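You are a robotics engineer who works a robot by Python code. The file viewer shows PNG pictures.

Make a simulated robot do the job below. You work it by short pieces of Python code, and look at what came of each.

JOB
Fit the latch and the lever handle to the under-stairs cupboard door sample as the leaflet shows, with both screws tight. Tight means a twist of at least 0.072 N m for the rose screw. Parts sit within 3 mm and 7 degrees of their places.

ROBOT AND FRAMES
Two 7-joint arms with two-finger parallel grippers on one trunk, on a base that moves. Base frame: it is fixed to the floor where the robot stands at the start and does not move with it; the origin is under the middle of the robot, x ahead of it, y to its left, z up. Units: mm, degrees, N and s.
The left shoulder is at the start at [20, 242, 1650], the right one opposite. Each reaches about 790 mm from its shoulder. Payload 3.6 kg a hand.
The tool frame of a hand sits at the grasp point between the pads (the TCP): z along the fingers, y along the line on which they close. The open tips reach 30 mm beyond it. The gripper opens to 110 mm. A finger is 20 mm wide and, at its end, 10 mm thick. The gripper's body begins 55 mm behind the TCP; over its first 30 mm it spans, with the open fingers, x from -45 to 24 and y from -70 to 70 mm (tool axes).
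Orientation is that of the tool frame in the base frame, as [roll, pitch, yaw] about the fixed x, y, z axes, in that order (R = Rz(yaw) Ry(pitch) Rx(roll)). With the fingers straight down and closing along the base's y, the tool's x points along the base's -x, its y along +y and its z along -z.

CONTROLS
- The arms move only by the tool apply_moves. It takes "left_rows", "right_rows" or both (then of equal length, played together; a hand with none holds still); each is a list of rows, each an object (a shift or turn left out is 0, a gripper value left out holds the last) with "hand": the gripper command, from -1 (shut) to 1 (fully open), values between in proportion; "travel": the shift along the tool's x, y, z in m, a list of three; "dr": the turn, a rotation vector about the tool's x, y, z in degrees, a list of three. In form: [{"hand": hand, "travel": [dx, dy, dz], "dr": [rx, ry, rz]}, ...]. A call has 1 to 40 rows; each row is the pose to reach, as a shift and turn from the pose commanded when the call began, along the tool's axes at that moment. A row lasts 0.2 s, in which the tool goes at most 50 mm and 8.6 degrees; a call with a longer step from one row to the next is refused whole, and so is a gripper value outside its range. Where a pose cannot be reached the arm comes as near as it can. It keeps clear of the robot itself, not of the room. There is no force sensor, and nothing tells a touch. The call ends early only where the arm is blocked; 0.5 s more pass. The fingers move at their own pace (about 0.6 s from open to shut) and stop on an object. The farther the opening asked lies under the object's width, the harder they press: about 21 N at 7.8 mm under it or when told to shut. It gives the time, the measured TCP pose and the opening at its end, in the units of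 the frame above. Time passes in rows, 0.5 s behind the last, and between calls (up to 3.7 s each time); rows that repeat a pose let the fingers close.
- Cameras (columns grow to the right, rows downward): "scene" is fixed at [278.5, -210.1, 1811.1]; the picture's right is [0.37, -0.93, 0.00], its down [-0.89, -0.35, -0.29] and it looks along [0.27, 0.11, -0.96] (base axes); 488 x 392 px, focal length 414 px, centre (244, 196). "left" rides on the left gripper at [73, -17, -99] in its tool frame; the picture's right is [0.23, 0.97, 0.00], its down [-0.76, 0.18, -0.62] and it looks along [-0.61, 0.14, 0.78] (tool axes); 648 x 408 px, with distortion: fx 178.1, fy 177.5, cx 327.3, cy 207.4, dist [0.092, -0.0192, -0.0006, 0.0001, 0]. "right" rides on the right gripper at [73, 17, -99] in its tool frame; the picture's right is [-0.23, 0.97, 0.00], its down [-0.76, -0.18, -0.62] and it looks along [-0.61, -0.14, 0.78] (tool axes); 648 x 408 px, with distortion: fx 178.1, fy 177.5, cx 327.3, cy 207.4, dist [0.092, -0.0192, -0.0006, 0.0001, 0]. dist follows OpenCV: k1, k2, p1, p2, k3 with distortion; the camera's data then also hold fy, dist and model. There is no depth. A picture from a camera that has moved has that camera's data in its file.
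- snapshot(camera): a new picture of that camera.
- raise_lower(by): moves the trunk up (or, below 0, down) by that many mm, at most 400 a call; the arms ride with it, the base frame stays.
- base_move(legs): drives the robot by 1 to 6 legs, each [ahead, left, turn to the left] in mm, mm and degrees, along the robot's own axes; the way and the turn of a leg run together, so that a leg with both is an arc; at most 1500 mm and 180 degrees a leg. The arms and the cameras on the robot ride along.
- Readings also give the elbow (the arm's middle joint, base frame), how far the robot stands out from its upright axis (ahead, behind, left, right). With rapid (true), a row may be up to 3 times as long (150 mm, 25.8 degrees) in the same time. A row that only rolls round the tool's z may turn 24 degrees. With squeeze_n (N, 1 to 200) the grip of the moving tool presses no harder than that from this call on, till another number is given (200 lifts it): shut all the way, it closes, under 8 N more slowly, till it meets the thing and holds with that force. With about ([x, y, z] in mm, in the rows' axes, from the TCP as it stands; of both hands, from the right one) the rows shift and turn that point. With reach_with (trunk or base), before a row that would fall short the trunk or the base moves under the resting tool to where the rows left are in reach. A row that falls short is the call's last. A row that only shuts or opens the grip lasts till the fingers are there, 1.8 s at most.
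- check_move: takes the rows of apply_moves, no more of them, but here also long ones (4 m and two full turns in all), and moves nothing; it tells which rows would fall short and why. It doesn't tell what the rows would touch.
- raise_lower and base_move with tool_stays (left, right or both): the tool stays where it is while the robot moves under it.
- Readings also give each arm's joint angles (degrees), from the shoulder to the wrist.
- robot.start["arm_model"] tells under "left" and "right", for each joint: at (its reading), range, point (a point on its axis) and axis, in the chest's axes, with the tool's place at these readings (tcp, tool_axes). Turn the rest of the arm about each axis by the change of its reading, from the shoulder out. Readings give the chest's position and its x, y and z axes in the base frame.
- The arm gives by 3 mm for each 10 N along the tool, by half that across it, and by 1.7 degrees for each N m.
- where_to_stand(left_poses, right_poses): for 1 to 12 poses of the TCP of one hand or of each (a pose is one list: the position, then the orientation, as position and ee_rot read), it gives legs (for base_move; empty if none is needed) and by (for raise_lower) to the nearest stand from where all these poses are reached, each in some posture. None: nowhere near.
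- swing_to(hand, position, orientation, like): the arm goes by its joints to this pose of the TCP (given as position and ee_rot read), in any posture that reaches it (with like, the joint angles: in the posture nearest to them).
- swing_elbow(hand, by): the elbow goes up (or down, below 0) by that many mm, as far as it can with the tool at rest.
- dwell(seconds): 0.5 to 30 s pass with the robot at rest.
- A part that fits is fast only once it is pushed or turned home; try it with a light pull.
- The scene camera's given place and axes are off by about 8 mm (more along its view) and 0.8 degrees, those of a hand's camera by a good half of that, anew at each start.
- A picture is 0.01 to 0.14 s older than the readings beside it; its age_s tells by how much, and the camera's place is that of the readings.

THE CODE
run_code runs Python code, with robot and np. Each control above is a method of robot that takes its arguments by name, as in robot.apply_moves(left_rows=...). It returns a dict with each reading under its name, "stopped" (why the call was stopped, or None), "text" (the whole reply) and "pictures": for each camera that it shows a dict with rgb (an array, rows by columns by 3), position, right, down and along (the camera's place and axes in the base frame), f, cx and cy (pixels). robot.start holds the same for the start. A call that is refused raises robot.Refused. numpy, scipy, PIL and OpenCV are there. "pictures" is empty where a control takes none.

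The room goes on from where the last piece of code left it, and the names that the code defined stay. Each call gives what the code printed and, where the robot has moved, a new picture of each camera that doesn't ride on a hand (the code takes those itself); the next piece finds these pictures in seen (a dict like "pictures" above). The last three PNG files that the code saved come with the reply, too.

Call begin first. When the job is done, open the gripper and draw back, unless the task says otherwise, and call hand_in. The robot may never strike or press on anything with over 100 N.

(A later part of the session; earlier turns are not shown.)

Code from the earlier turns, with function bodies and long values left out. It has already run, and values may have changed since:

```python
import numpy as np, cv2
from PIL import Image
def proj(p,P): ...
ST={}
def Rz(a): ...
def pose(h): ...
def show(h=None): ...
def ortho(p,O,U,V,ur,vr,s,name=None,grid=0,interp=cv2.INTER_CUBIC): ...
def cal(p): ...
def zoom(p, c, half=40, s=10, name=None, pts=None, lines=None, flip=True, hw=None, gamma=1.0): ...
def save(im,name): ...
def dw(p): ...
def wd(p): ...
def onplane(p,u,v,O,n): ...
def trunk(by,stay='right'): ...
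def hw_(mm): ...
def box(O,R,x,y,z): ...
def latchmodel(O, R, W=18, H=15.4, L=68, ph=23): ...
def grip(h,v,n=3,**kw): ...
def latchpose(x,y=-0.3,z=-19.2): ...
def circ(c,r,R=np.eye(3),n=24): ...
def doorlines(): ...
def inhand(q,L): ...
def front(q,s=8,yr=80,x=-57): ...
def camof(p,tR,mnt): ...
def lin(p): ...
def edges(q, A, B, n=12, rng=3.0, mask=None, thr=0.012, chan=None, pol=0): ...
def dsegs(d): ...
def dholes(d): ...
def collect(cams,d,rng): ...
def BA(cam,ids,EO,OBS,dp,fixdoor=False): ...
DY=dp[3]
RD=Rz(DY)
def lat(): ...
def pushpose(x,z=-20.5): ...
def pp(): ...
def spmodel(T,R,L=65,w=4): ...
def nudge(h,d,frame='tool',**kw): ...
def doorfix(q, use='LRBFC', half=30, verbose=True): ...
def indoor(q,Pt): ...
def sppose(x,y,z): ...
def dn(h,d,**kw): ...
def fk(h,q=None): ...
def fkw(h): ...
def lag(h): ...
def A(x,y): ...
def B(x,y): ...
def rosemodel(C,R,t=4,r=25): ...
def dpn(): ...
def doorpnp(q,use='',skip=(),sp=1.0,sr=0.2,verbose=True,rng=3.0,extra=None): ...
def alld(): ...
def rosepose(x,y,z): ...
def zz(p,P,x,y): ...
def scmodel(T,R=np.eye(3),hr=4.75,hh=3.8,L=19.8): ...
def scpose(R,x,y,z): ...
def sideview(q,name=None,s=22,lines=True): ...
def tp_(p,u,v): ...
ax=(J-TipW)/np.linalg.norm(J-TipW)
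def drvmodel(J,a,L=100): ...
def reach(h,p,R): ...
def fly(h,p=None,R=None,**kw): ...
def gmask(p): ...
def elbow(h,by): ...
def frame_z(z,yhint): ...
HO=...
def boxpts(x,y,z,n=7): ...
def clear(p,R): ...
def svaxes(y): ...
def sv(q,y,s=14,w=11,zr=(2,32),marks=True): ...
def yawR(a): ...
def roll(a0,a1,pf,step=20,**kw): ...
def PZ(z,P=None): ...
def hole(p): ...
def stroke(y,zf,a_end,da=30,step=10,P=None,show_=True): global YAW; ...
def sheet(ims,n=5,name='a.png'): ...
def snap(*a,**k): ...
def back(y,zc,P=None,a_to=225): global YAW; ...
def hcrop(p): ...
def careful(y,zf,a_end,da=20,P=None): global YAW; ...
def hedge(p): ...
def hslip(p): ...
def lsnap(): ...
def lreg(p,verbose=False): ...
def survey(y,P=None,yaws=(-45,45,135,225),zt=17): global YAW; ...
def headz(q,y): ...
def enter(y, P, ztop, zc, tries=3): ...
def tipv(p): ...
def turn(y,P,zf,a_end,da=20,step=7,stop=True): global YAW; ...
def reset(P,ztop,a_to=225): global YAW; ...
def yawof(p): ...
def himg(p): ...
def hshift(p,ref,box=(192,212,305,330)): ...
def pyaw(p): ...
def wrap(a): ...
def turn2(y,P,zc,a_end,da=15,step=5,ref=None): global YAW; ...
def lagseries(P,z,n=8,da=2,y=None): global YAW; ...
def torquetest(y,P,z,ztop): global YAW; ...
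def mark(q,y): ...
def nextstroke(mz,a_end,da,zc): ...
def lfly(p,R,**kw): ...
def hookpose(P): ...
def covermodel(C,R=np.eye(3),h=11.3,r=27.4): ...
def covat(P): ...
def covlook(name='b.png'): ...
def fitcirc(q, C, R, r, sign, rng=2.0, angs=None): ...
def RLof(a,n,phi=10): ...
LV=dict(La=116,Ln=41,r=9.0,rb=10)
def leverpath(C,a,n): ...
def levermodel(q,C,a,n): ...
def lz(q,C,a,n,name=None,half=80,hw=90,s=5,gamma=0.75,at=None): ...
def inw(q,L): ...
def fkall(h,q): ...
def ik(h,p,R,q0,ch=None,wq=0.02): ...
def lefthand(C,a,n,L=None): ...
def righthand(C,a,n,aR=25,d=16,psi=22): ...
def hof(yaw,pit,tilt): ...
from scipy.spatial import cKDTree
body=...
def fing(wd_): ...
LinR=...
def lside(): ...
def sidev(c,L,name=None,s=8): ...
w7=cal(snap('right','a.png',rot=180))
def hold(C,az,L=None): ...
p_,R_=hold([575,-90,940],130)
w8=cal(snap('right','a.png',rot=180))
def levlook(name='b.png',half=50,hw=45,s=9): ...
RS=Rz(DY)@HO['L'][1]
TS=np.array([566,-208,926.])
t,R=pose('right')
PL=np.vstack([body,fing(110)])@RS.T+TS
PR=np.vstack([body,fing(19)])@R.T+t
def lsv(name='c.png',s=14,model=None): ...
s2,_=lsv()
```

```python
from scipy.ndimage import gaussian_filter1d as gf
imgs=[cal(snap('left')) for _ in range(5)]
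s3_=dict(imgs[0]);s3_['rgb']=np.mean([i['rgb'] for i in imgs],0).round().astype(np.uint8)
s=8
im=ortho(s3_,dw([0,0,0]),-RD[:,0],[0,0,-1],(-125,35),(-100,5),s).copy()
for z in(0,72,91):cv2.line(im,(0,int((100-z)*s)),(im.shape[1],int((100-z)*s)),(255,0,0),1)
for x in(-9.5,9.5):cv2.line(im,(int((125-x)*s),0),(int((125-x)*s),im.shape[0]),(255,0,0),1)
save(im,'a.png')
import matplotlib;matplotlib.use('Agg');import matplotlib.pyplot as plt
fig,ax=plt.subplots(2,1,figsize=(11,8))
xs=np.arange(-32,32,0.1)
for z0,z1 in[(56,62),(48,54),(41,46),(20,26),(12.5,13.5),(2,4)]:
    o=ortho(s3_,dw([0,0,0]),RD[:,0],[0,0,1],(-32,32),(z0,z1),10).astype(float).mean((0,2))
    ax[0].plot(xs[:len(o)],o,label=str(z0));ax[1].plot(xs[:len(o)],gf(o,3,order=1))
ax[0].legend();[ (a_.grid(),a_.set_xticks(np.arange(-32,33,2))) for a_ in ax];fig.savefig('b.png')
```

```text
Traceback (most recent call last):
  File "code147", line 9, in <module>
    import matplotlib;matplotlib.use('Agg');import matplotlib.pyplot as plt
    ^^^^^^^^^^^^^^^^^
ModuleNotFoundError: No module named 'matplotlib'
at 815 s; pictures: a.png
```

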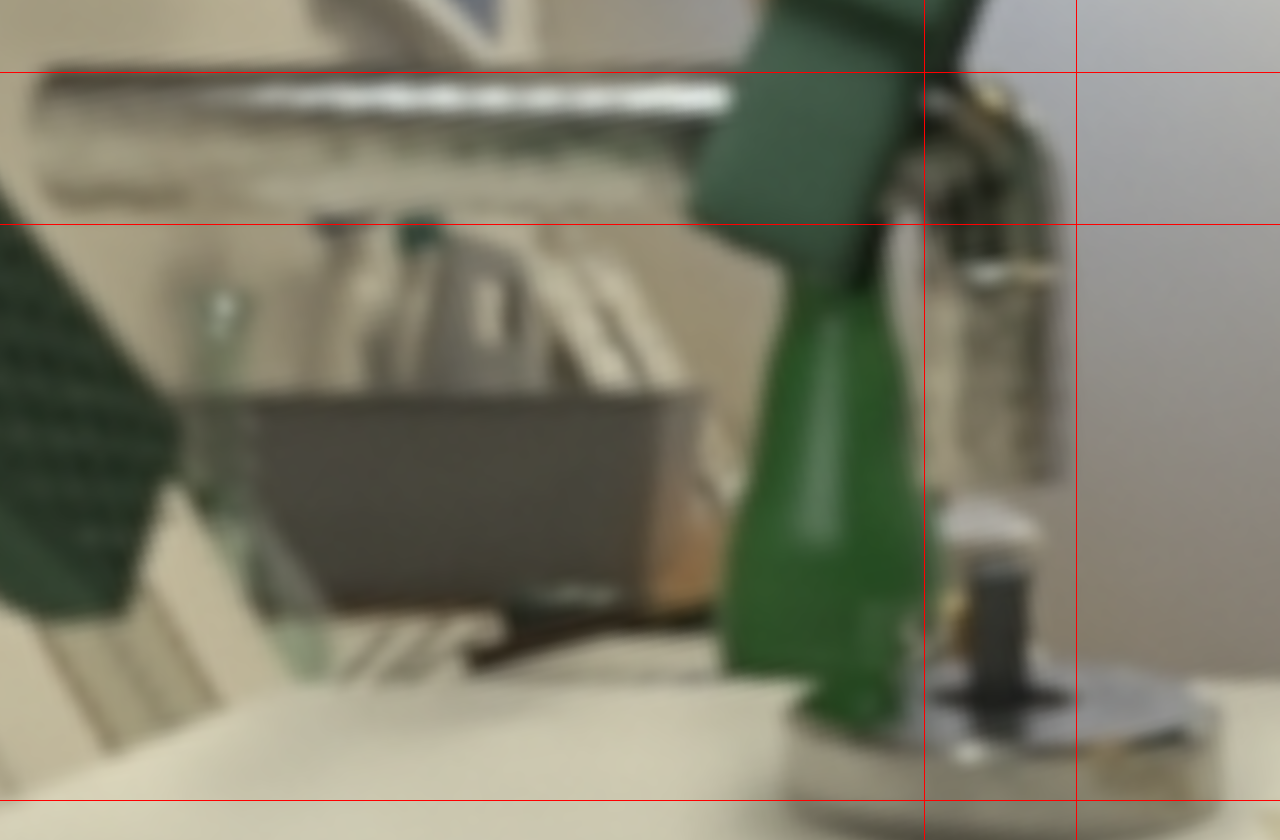

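```python
def edgesx(q,bands):
    xs=np.arange(-32,32,0.1)
    for z0,z1 in bands:
        o=ortho(q,dw([0,0,0]),RD[:,0],[0,0,1],(-32,32),(z0,z1),10).astype(float).mean((0,2));d=gf(o,3,order=1)*10
        pk=[(round(float(xs[i]),1),round(float(d[i]),1)) for i in range(1,len(d)-1) if abs(d[i])>abs(d[i-1]) and abs(d[i])>=abs(d[i+1]) and abs(d[i])>4]
        print(z0,z1,pk)
edgesx(s3_,[(67,72),(56,62),(48,54),(41,46),(20,26),(12.5,13.5),(2,4)])
LV.update(La=119.5,Ln=42.3,r=9.5,rb=13)
LinR=(LinR[0]+2.2*LinR[1]+np.array([0,-0.6,0]),LinR[1],LinR[2])
dn('right',[-1.4,-0.2,-5.5],step=2)
w10=levlook();s4,_=lsv()
```

```text
67 72 [(-7.5, -19.2), (-6.4, -18.2), (-3.4, 6.2), (-0.7, -13.0), (2.2, 4.7), (4.2, -7.5), (6.7, 17.5), (9.9, 23.7), (14.1, -42.0), (17.6, 9.6), (28.8, 4.7), (30.0, 5.6), (31.2, 5.5)]
56 62 [(-6.1, -17.8), (-3.0, 9.3), (4.7, 15.6), (8.1, -4.7), (10.0, 4.1), (13.3, -26.8), (19.5, 6.5), (22.8, -6.9), (27.7, 27.2)]
48 54 [(-8.3, -12.3), (-6.3, -14.0), (-1.7, 9.1), (5.3, 14.7), (11.5, -25.1), (19.9, 10.3), (23.5, -11.0), (29.7, 28.1)]
41 46 [(-8.5, -11.4), (-6.4, -9.0), (-1.7, 9.7), (5.3, 10.4), (10.5, -19.8), (20.1, 13.8), (24.1, -12.1), (31.0, 24.0)]
20 26 [(-3.5, -31.6), (4.8, 22.4), (7.9, -17.0), (12.3, -9.0), (17.6, -4.1)]
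12.5 13.5 [(-24.3, -9.6), (-9.3, -17.9), (-8.5, -21.2), (-7.5, -17.1), (-4.9, -8.4), (-4.0, -10.8), (4.5, 11.1), (5.7, 8.7), (7.0, 10.0), (8.1, 13.5), (11.5, -17.2), (12.3, -18.0), (15.4, 4.6), (24.9, 35.1)]
2 4 [(-28.0, -15.3), (-25.8, -6.8), (-24.8, -8.3), (-23.7, -10.2), (-21.8, -4.6), (-12.1, 6.1), (-11.4, 6.0), (27.4, 10.0)]
right at [ 559.3 -292.5  959.5] err [0.  1.9 0.2] rot err [0.1 0.1 0.1] open 18.2 q [25.0, 25.6, -32.4, 111.8, 62.0, -118.0, 75.0]
pnp n 46 0 corr [-0.52 -0.42 -0.72  0.08  0.07 -0.13] rms 0.6
neck end in door [-0.21  0.54 33.49] n tilt [-0.17  0.18] yaw -0.01
at 816 s; pictures: scene, a.png, b.png, c.png
```

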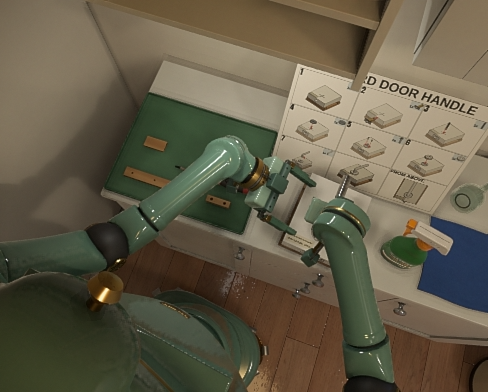

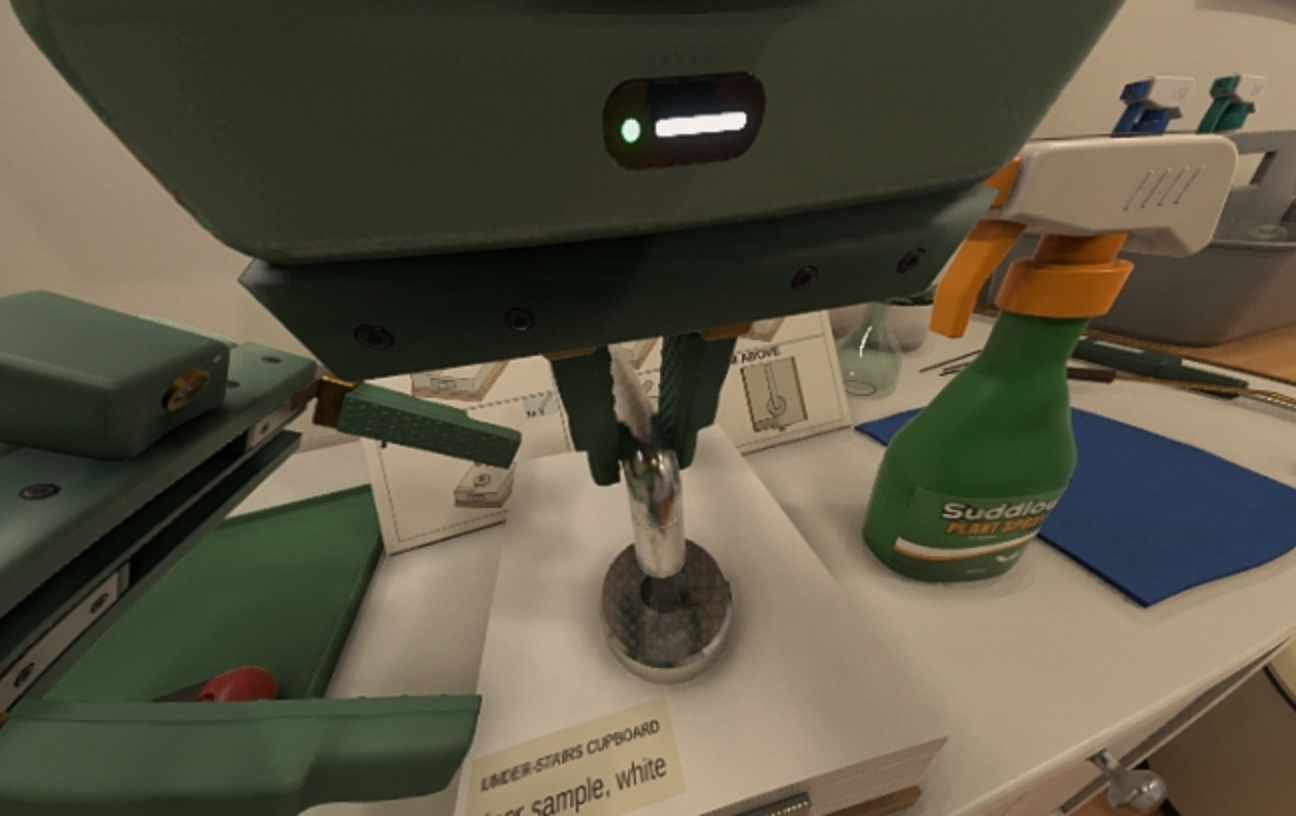

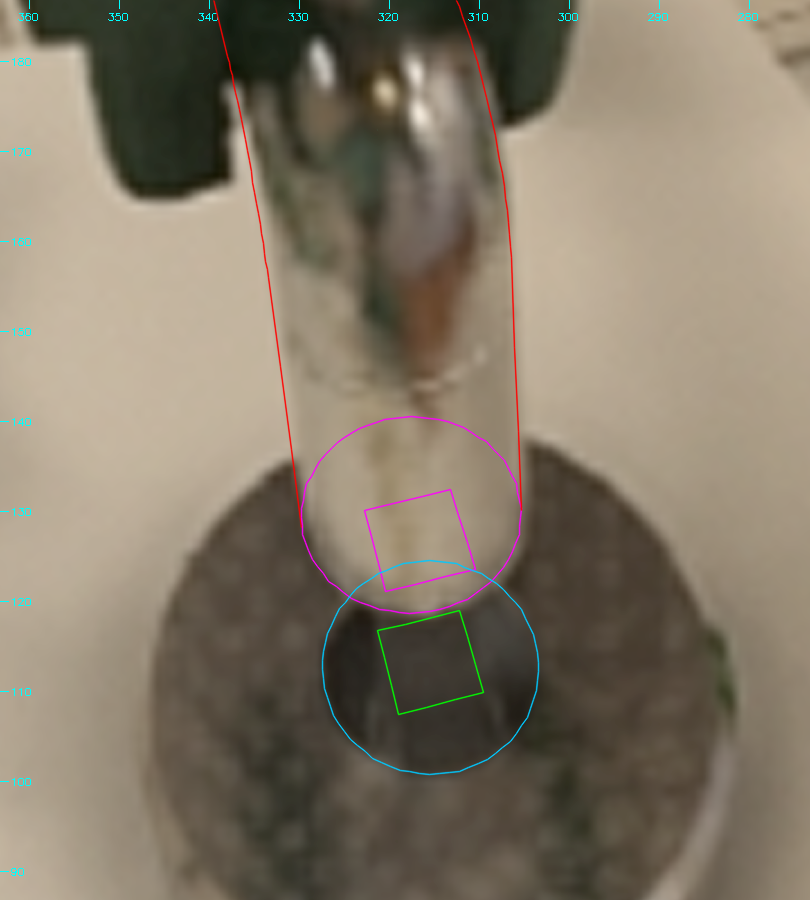

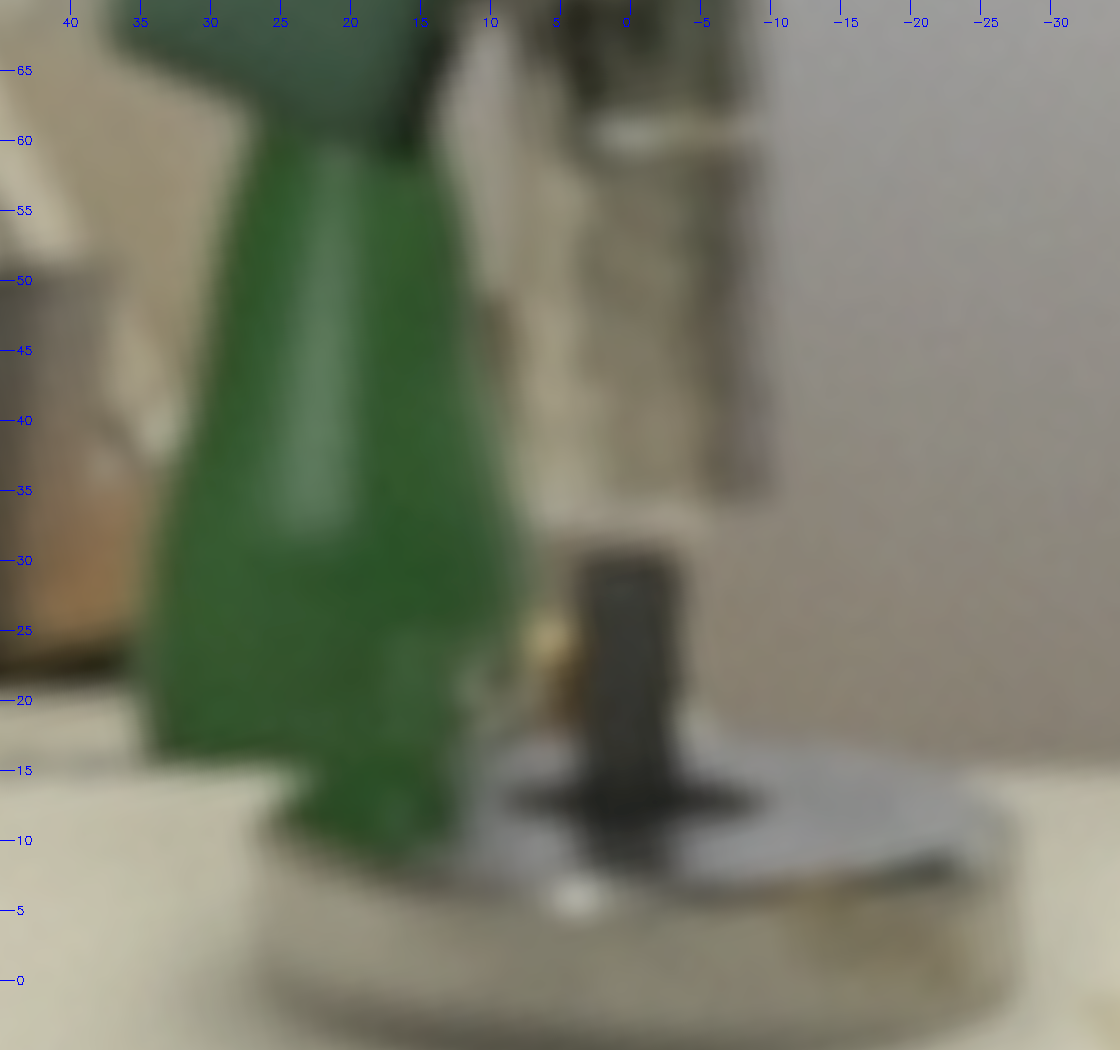

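```python
dn('right',[0.4,-0.3,-2.5],step=1.3)
w11=levlook()
for i in range(2):
    dn('right',[0,0,-1.5],step=0.8,tol=9)
    w11=levlook()
s4,_=lsv()
```

```text
right at [ 558.8 -293.   956.4] err [-0.9  1.7 -0.4] rot err [-0. -0.  0.] open 18.2 q [24.9, 25.6, -32.5, 111.4, 61.4, -117.2, 74.5]
pnp n 46 0 corr [-0.87 -0.05  0.1   0.06  0.06 -0.1 ] rms 0.54
neck end in door [ 0.11  0.07 30.64] n tilt [-0.05  0.09] yaw -0.06
right at [ 559.  -294.3  954.2] err [-0.7  0.4 -1.1] rot err [ 0.1 -0.   0.1] open 18.2 q [24.8, 25.7, -32.5, 111.4, 61.2, -116.8, 74.3]
pnp n 47 0 corr [-0.42  0.22  0.41  0.1   0.11 -0.1 ] rms 0.57
neck end in door [ 0.17 -0.36 29.54] n tilt [-0.09  0.16] yaw -0.03
right at [ 559.  -295.2  954.6] err [-0.7 -0.5  0.8] rot err [ 0.1 -0.   0.1] open 18.2 q [24.7, 25.6, -32.6, 111.2, 60.9, -116.6, 74.2]
pnp n 48 0 corr [-0.58  0.31 -0.2   0.08 -0.01 -0.14] rms 0.54
neck end in door [ 0.27  0.31 28.3 ] n tilt [-0.03  0.16] yaw -0.04
at 818 s; pictures: scene, a.png, b.png, c.png
```

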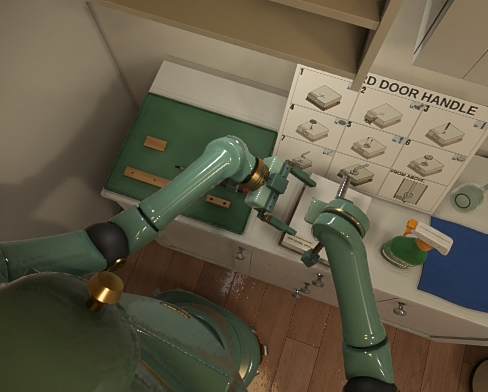

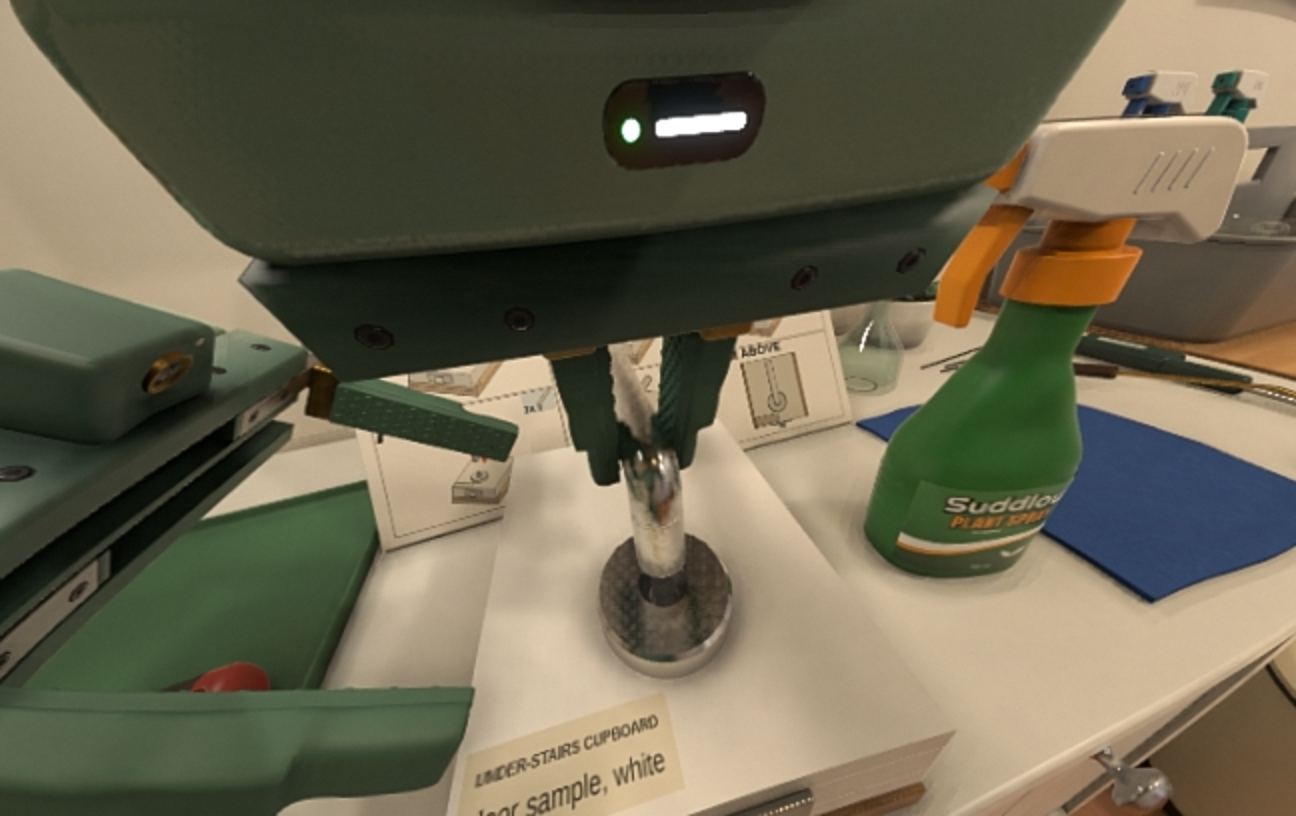

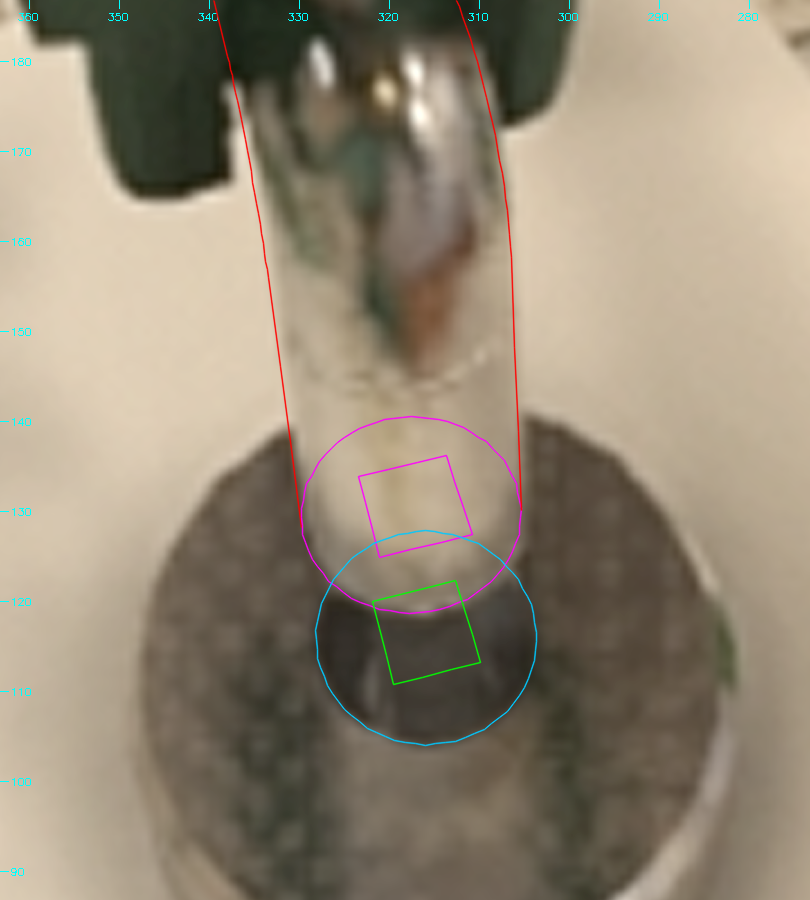

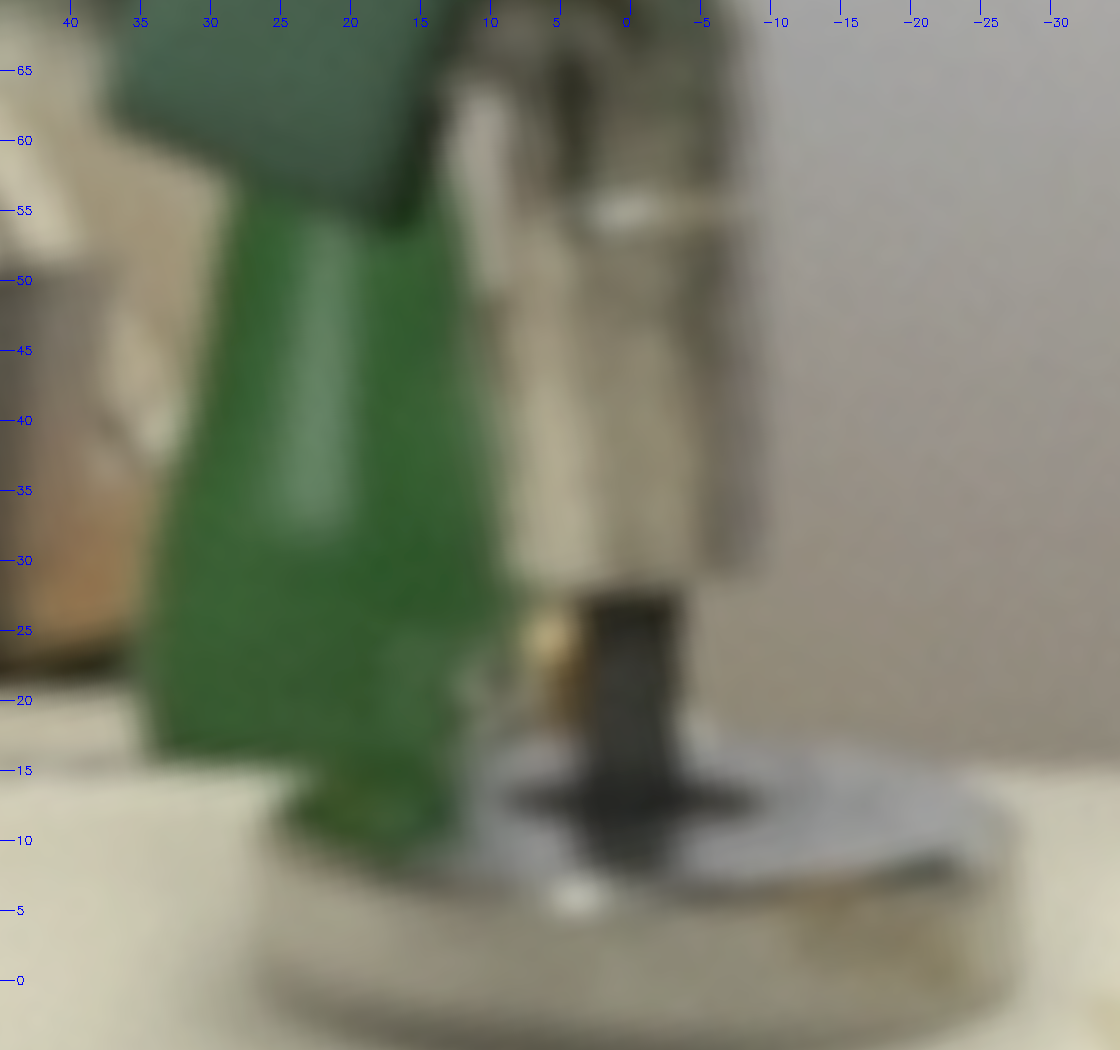

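```python
def endz(q):C,a,n=inw(q,LinR);return wd(C+n*LV['Ln'])
ze=28.1
for d in(2,3,4,4,2):
    dn('right',[0,0,-d],step=1.3,tol=9,quiet=True);ze-=d
    w11=levlook();print('expected',ze)
    if endz(w11)[2]-ze>1.2:print('lagging');break
s4,_=lsv()
```

```text
pnp n 49 0 corr [-0.86  0.11  0.53  0.06 -0.02 -0.08] rms 0.53
neck end in door [ 0.16  0.45 25.73] n tilt [-0.08  0.11] yaw -0.01
expected 26.1
pnp n 48 0 corr [-0.15  0.16  0.26  0.03 -0.02 -0.11] rms 0.52
neck end in door [ 0.92  0.11 22.82] n tilt [-0.09  0.11] yaw -0.02
expected 23.1
pnp n 51 0 corr [ 0.34  0.69  0.08  0.06 -0.01 -0.13] rms 0.52
neck end in door [ 0.42  0.25 18.42] n tilt [-0.1  0.1] yaw -0.02
expected 19.1
pnp n 55 0 corr [-1.    0.41 -0.47  0.05 -0.01 -0.12] rms 0.56
neck end in door [ 0.6   0.73 15.07] n tilt [-0.02  0.15] yaw -0.02
expected 15.100000000000001
pnp n 35 0 corr [ 0.85 -0.39 -0.53  0.07  0.01 -0.15] rms 0.63
neck end in door [ 2.93  0.03 12.68] n tilt [-0.07  0.07] yaw 0.03
expected 13.100000000000001
at 823 s; pictures: scene, a.png, b.png, c.png
```

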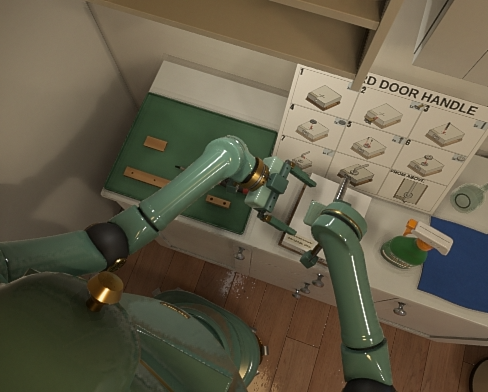

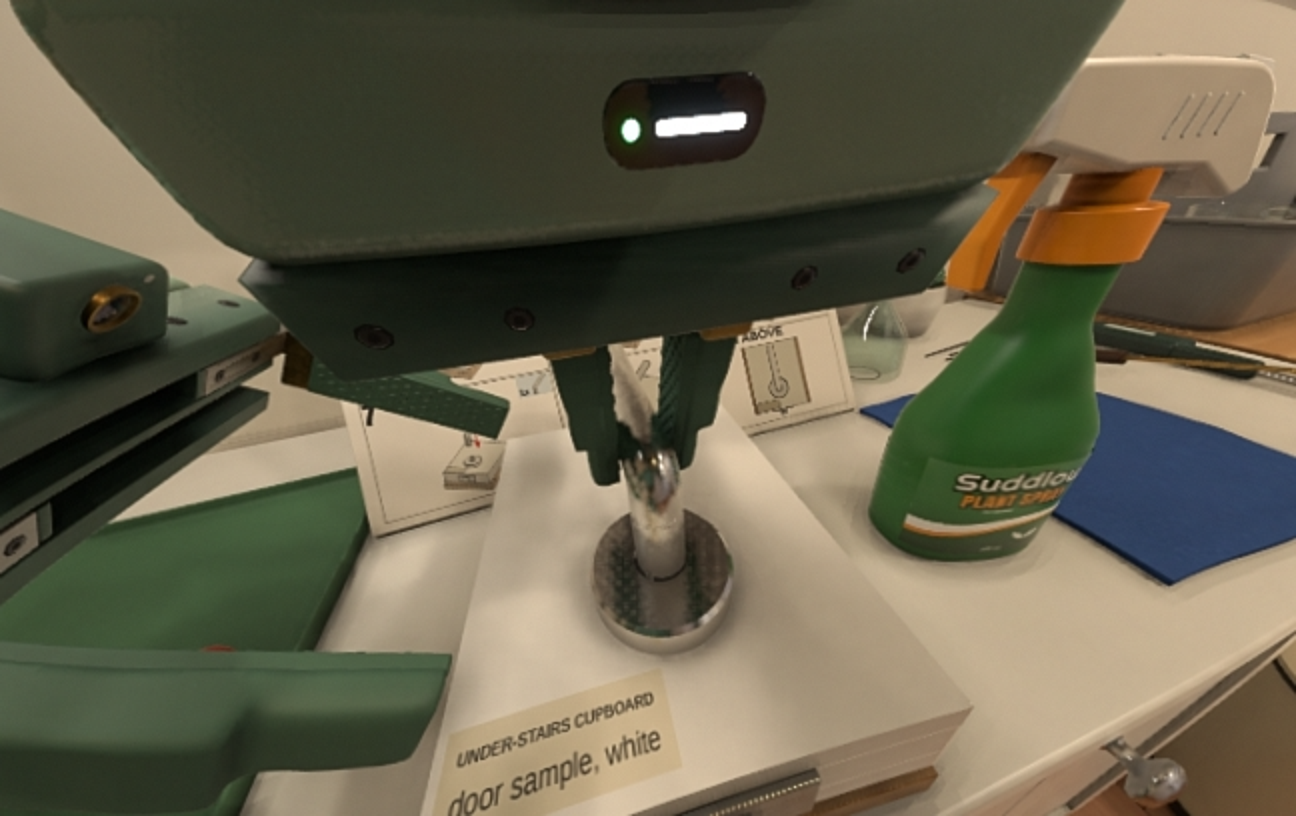

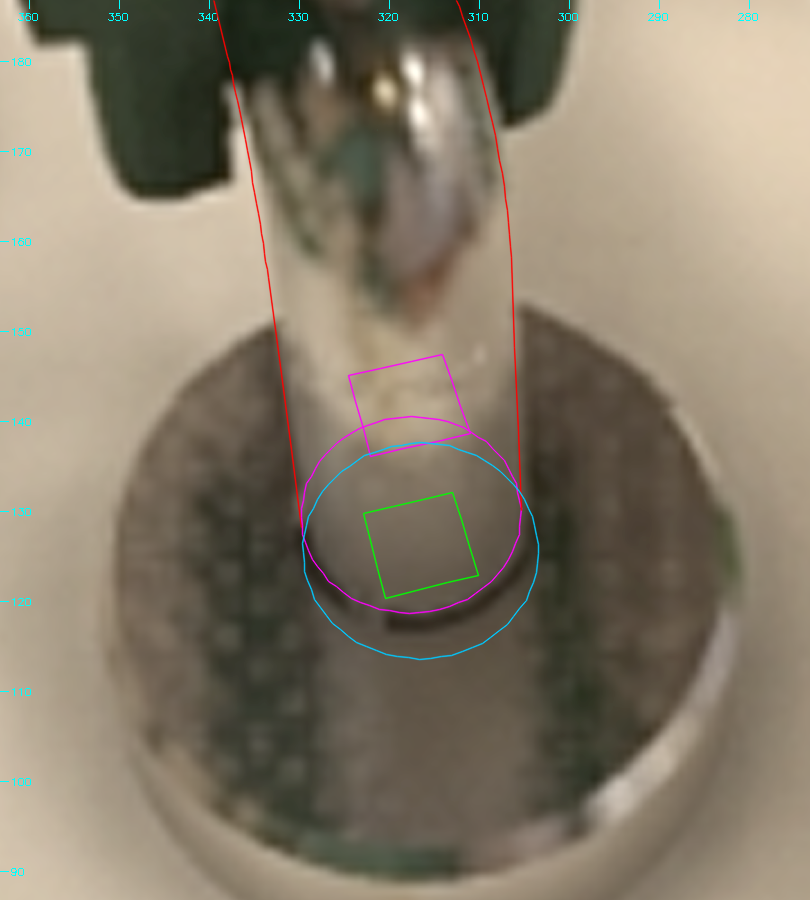

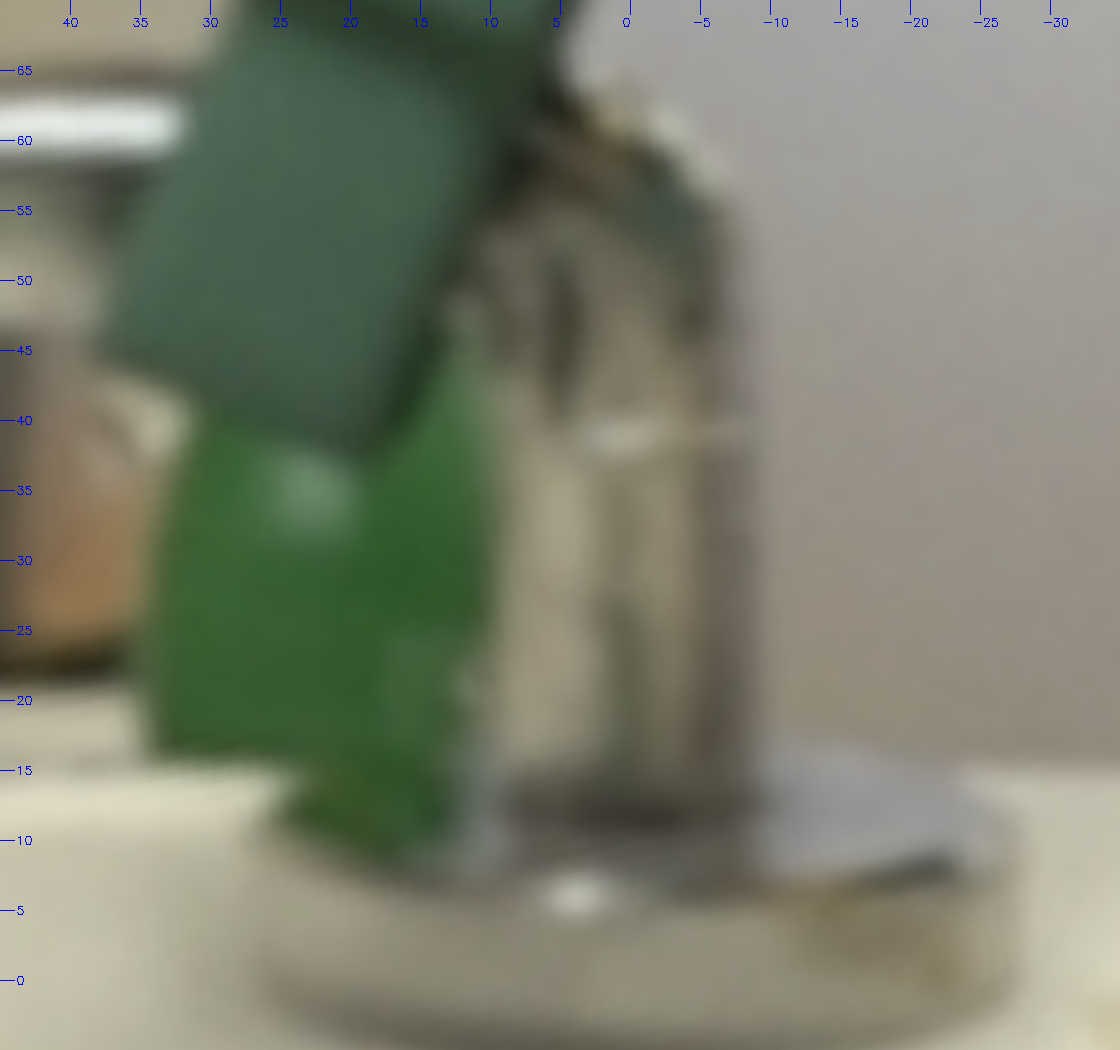

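```python
def levlook(name='b.png',half=50,hw=45,s=9):
    p=cal(snap('right','a.png',rot=180));q=doorpnp(p,rng=4.5);C,a,n=inw(q,LinR)
    print('neck end in door',wd(C+n*LV['Ln']).round(2),'n tilt',np.degrees((RD.T@n)[:2]).round(2),'yaw',np.degrees((RD.T@a)[1]).round(2))
    zoom(q,proj(q,C+n*35)[0],half,s,name,hw=hw,gamma=0.8,lines=levermodel(q,C,a,n)+[circ(dw([0,0,12]),10,RD)])
    return q
def seam(q):
    o=ortho(q,dw([0,0,0]),RD[:,0],[0,0,1],(-2,3),(25,45),10).astype(float).mean((1,2));d=gf(o,4)-gf(o,25);return 25+d.argmax()/10
print('seam',seam(s4))
dn('right',[-0.3,-0.2,0],step=1,tol=9,quiet=True)
for d in(1.5,1.5,1.5,1.5,1.5):
    dn('right',[0,0,-d],step=0.8,tol=9,quiet=True);ze-=d
    w11=levlook();s4,_=lsv();print('expected',round(ze,1),'seam',seam(s4))
    if endz(w11)[2]-ze>0.8:print('lagging');break
```

```text
seam 38.9
pnp n 57 0 corr [-1.04  1.15  0.02  0.12  0.   -0.1 ] rms 0.53
neck end in door [ 0.39  0.13 11.61] n tilt [-0.03  0.09] yaw -0.01
expected 11.6 seam 37.9
pnp n 58 0 corr [-0.05 -0.4   0.29  0.08 -0.08 -0.11] rms 0.53
neck end in door [0.07 0.48 9.26] n tilt [-0.03  0.12] yaw -0.01
expected 10.1 seam 34.9
pnp n 58 0 corr [-0.26  0.44  0.41  0.12 -0.04 -0.1 ] rms 0.59
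neck end in door [0.03 0.06 7.81] n tilt [-0.05  0.19] yaw -0.02
expected 8.6 seam 33.5
pnp n 59 0 corr [-0.82 -0.69 -0.25  0.03 -0.02 -0.11] rms 0.57
neck end in door [-0.02 -0.08  7.07] n tilt [0.02 0.21] yaw -0.0
expected 7.1 seam 32.9
pnp n 58 0 corr [-0.88 -0.32  1.02  0.07 -0.03 -0.08] rms 0.52
neck end in door [0.23 0.16 5.21] n tilt [0.01 0.1 ] yaw -0.03
expected 5.6 seam 31.1
at 826 s; pictures: scene, a.png, b.png, c.png
```

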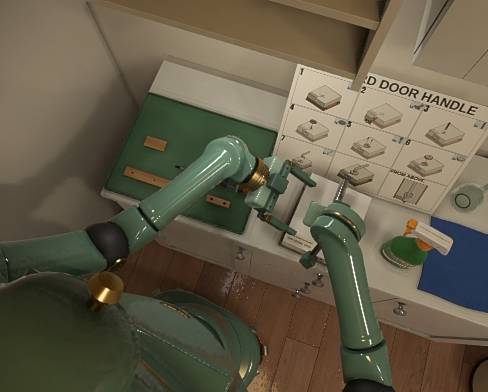

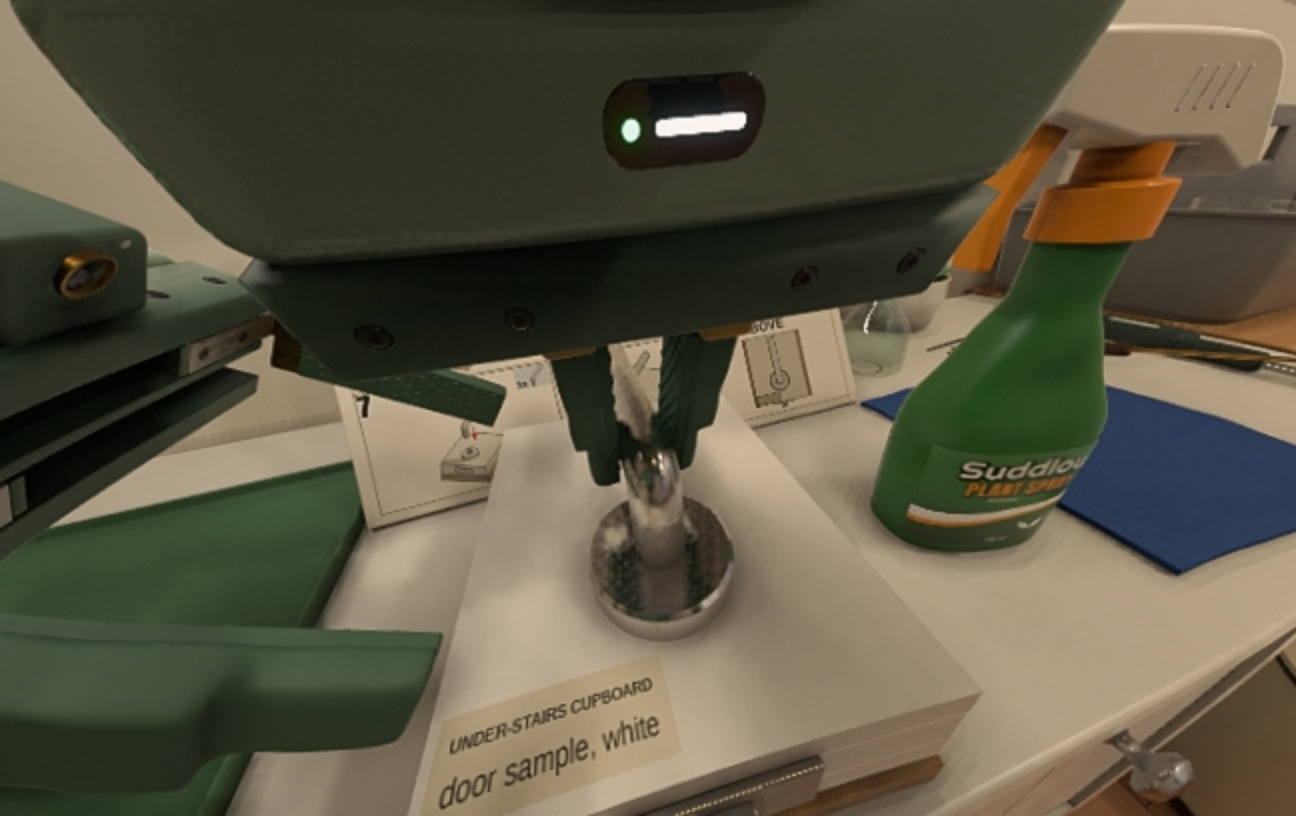

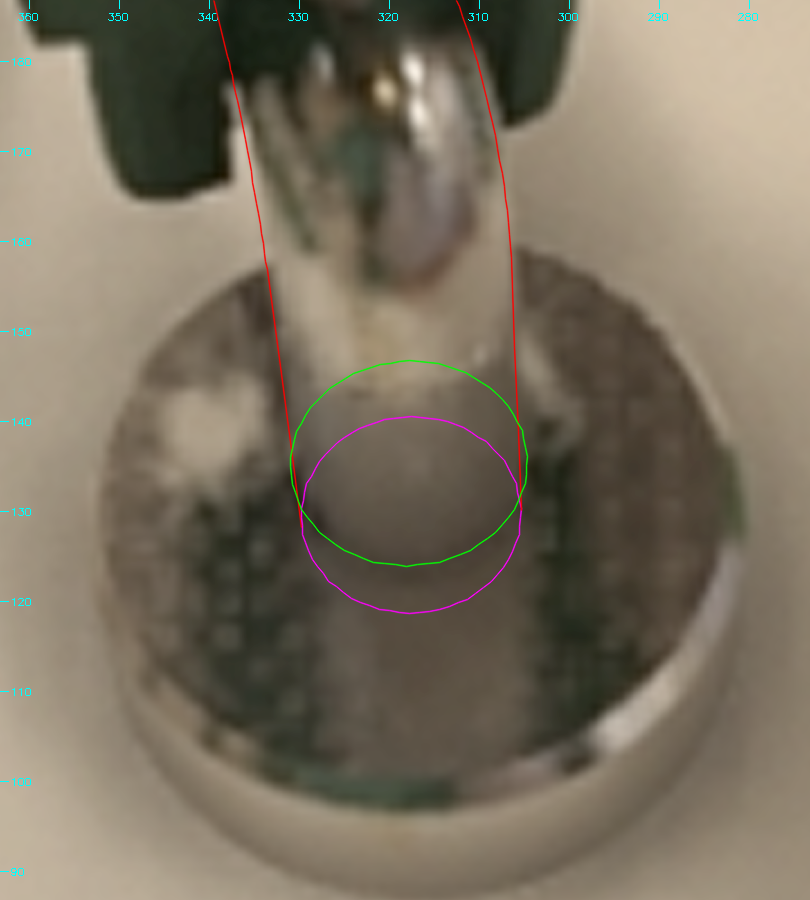

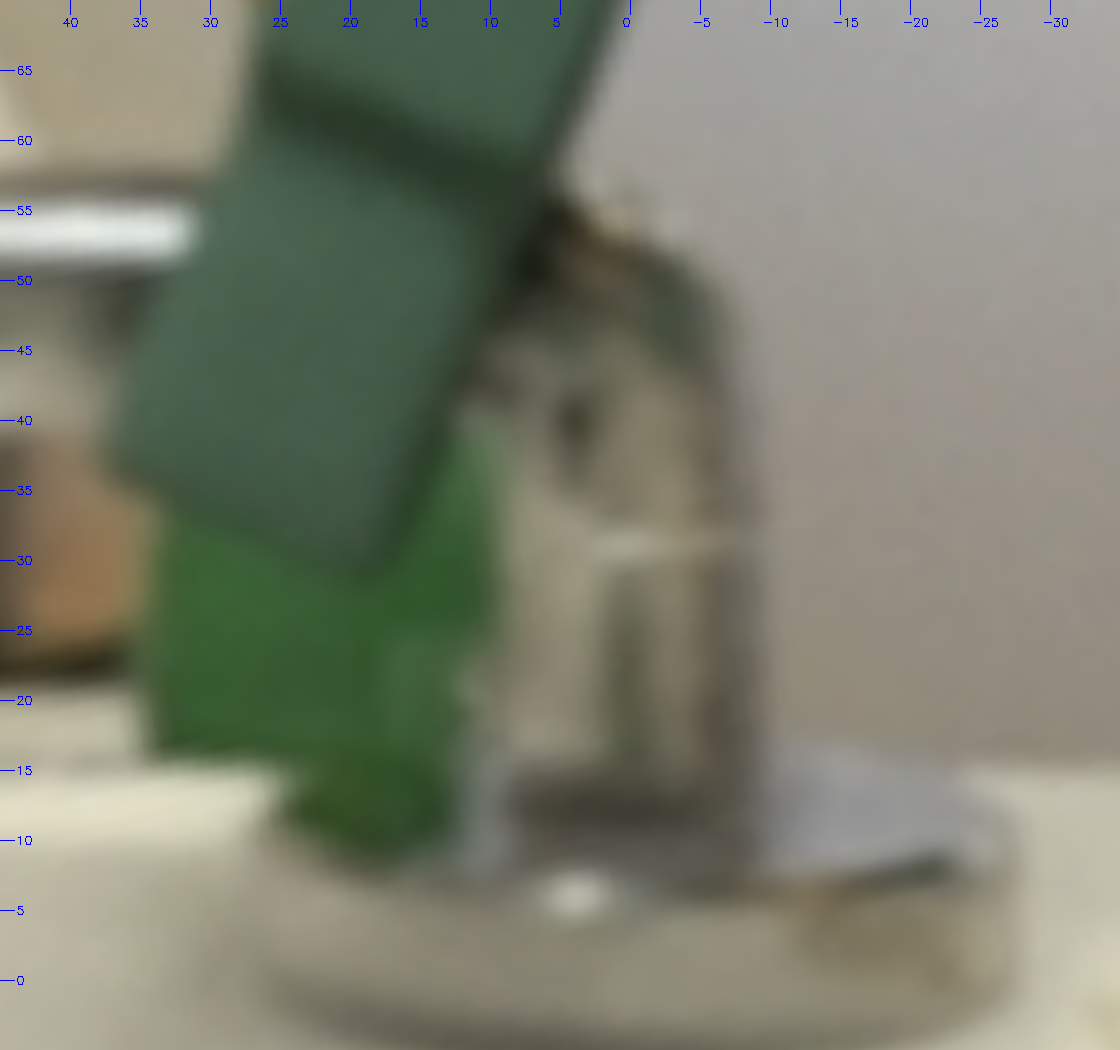

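```python
def bar(q):
    out=[]
    for x in(45,75):
        o=ortho(q,dw([0,0,0]),RD[:,0],[0,0,1],(x,x+10),(42,62),10).astype(float).mean((1,2));out.append(round(42+gf(o,4).argmax()/10,1))
    return out
print(seam(s4),bar(s4))
for d in(1.2,1.2,1.2,1.2):
    dn('right',[0,0,-d],step=0.6,tol=9,quiet=True);ze-=d
    w11=levlook();s4,_=lsv();print('expected',round(ze,1),'seam',seam(s4),'bar',bar(s4),lag('right').round(1))
```

```text
31.1 [np.float64(53.5), np.float64(53.4)]
pnp n 58 0 corr [-1.04  0.06  0.6   0.09 -0.07 -0.11] rms 0.57
neck end in door [0.46 0.35 4.83] n tilt [0.12 0.31] yaw 0.0
expected 4.4 seam 30.8 bar [np.float64(53.3), np.float64(53.3)] [ -143.2    67.2 -1302.8]
pnp n 59 0 corr [-0.99  0.07  0.59  0.1  -0.08 -0.11] rms 0.59
neck end in door [0.5  0.35 4.85] n tilt [0.14 0.32] yaw 0.0
expected 3.2 seam 30.7 bar [np.float64(53.3), np.float64(53.3)] [ -143.     66.9 -1301.5]
pnp n 58 0 corr [-0.97  0.15  0.57  0.11 -0.09 -0.09] rms 0.51
neck end in door [0.56 0.34 4.8 ] n tilt [0.17 0.25] yaw 0.01
expected 2.0 seam 30.2 bar [np.float64(52.7), np.float64(52.8)] [ -142.1    66.7 -1299.8]
pnp n 58 0 corr [-0.8  -0.03  1.05  0.19 -0.02 -0.12] rms 0.57
neck end in door [0.61 0.3  4.79] n tilt [0.25 0.23] yaw 0.02
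expected 0.8 seam 30.2 bar [np.float64(52.7), np.float64(52.7)] [ -142.6    66.8 -1298.8]
at 828 s; pictures: scene, a.png, b.png, c.png
```

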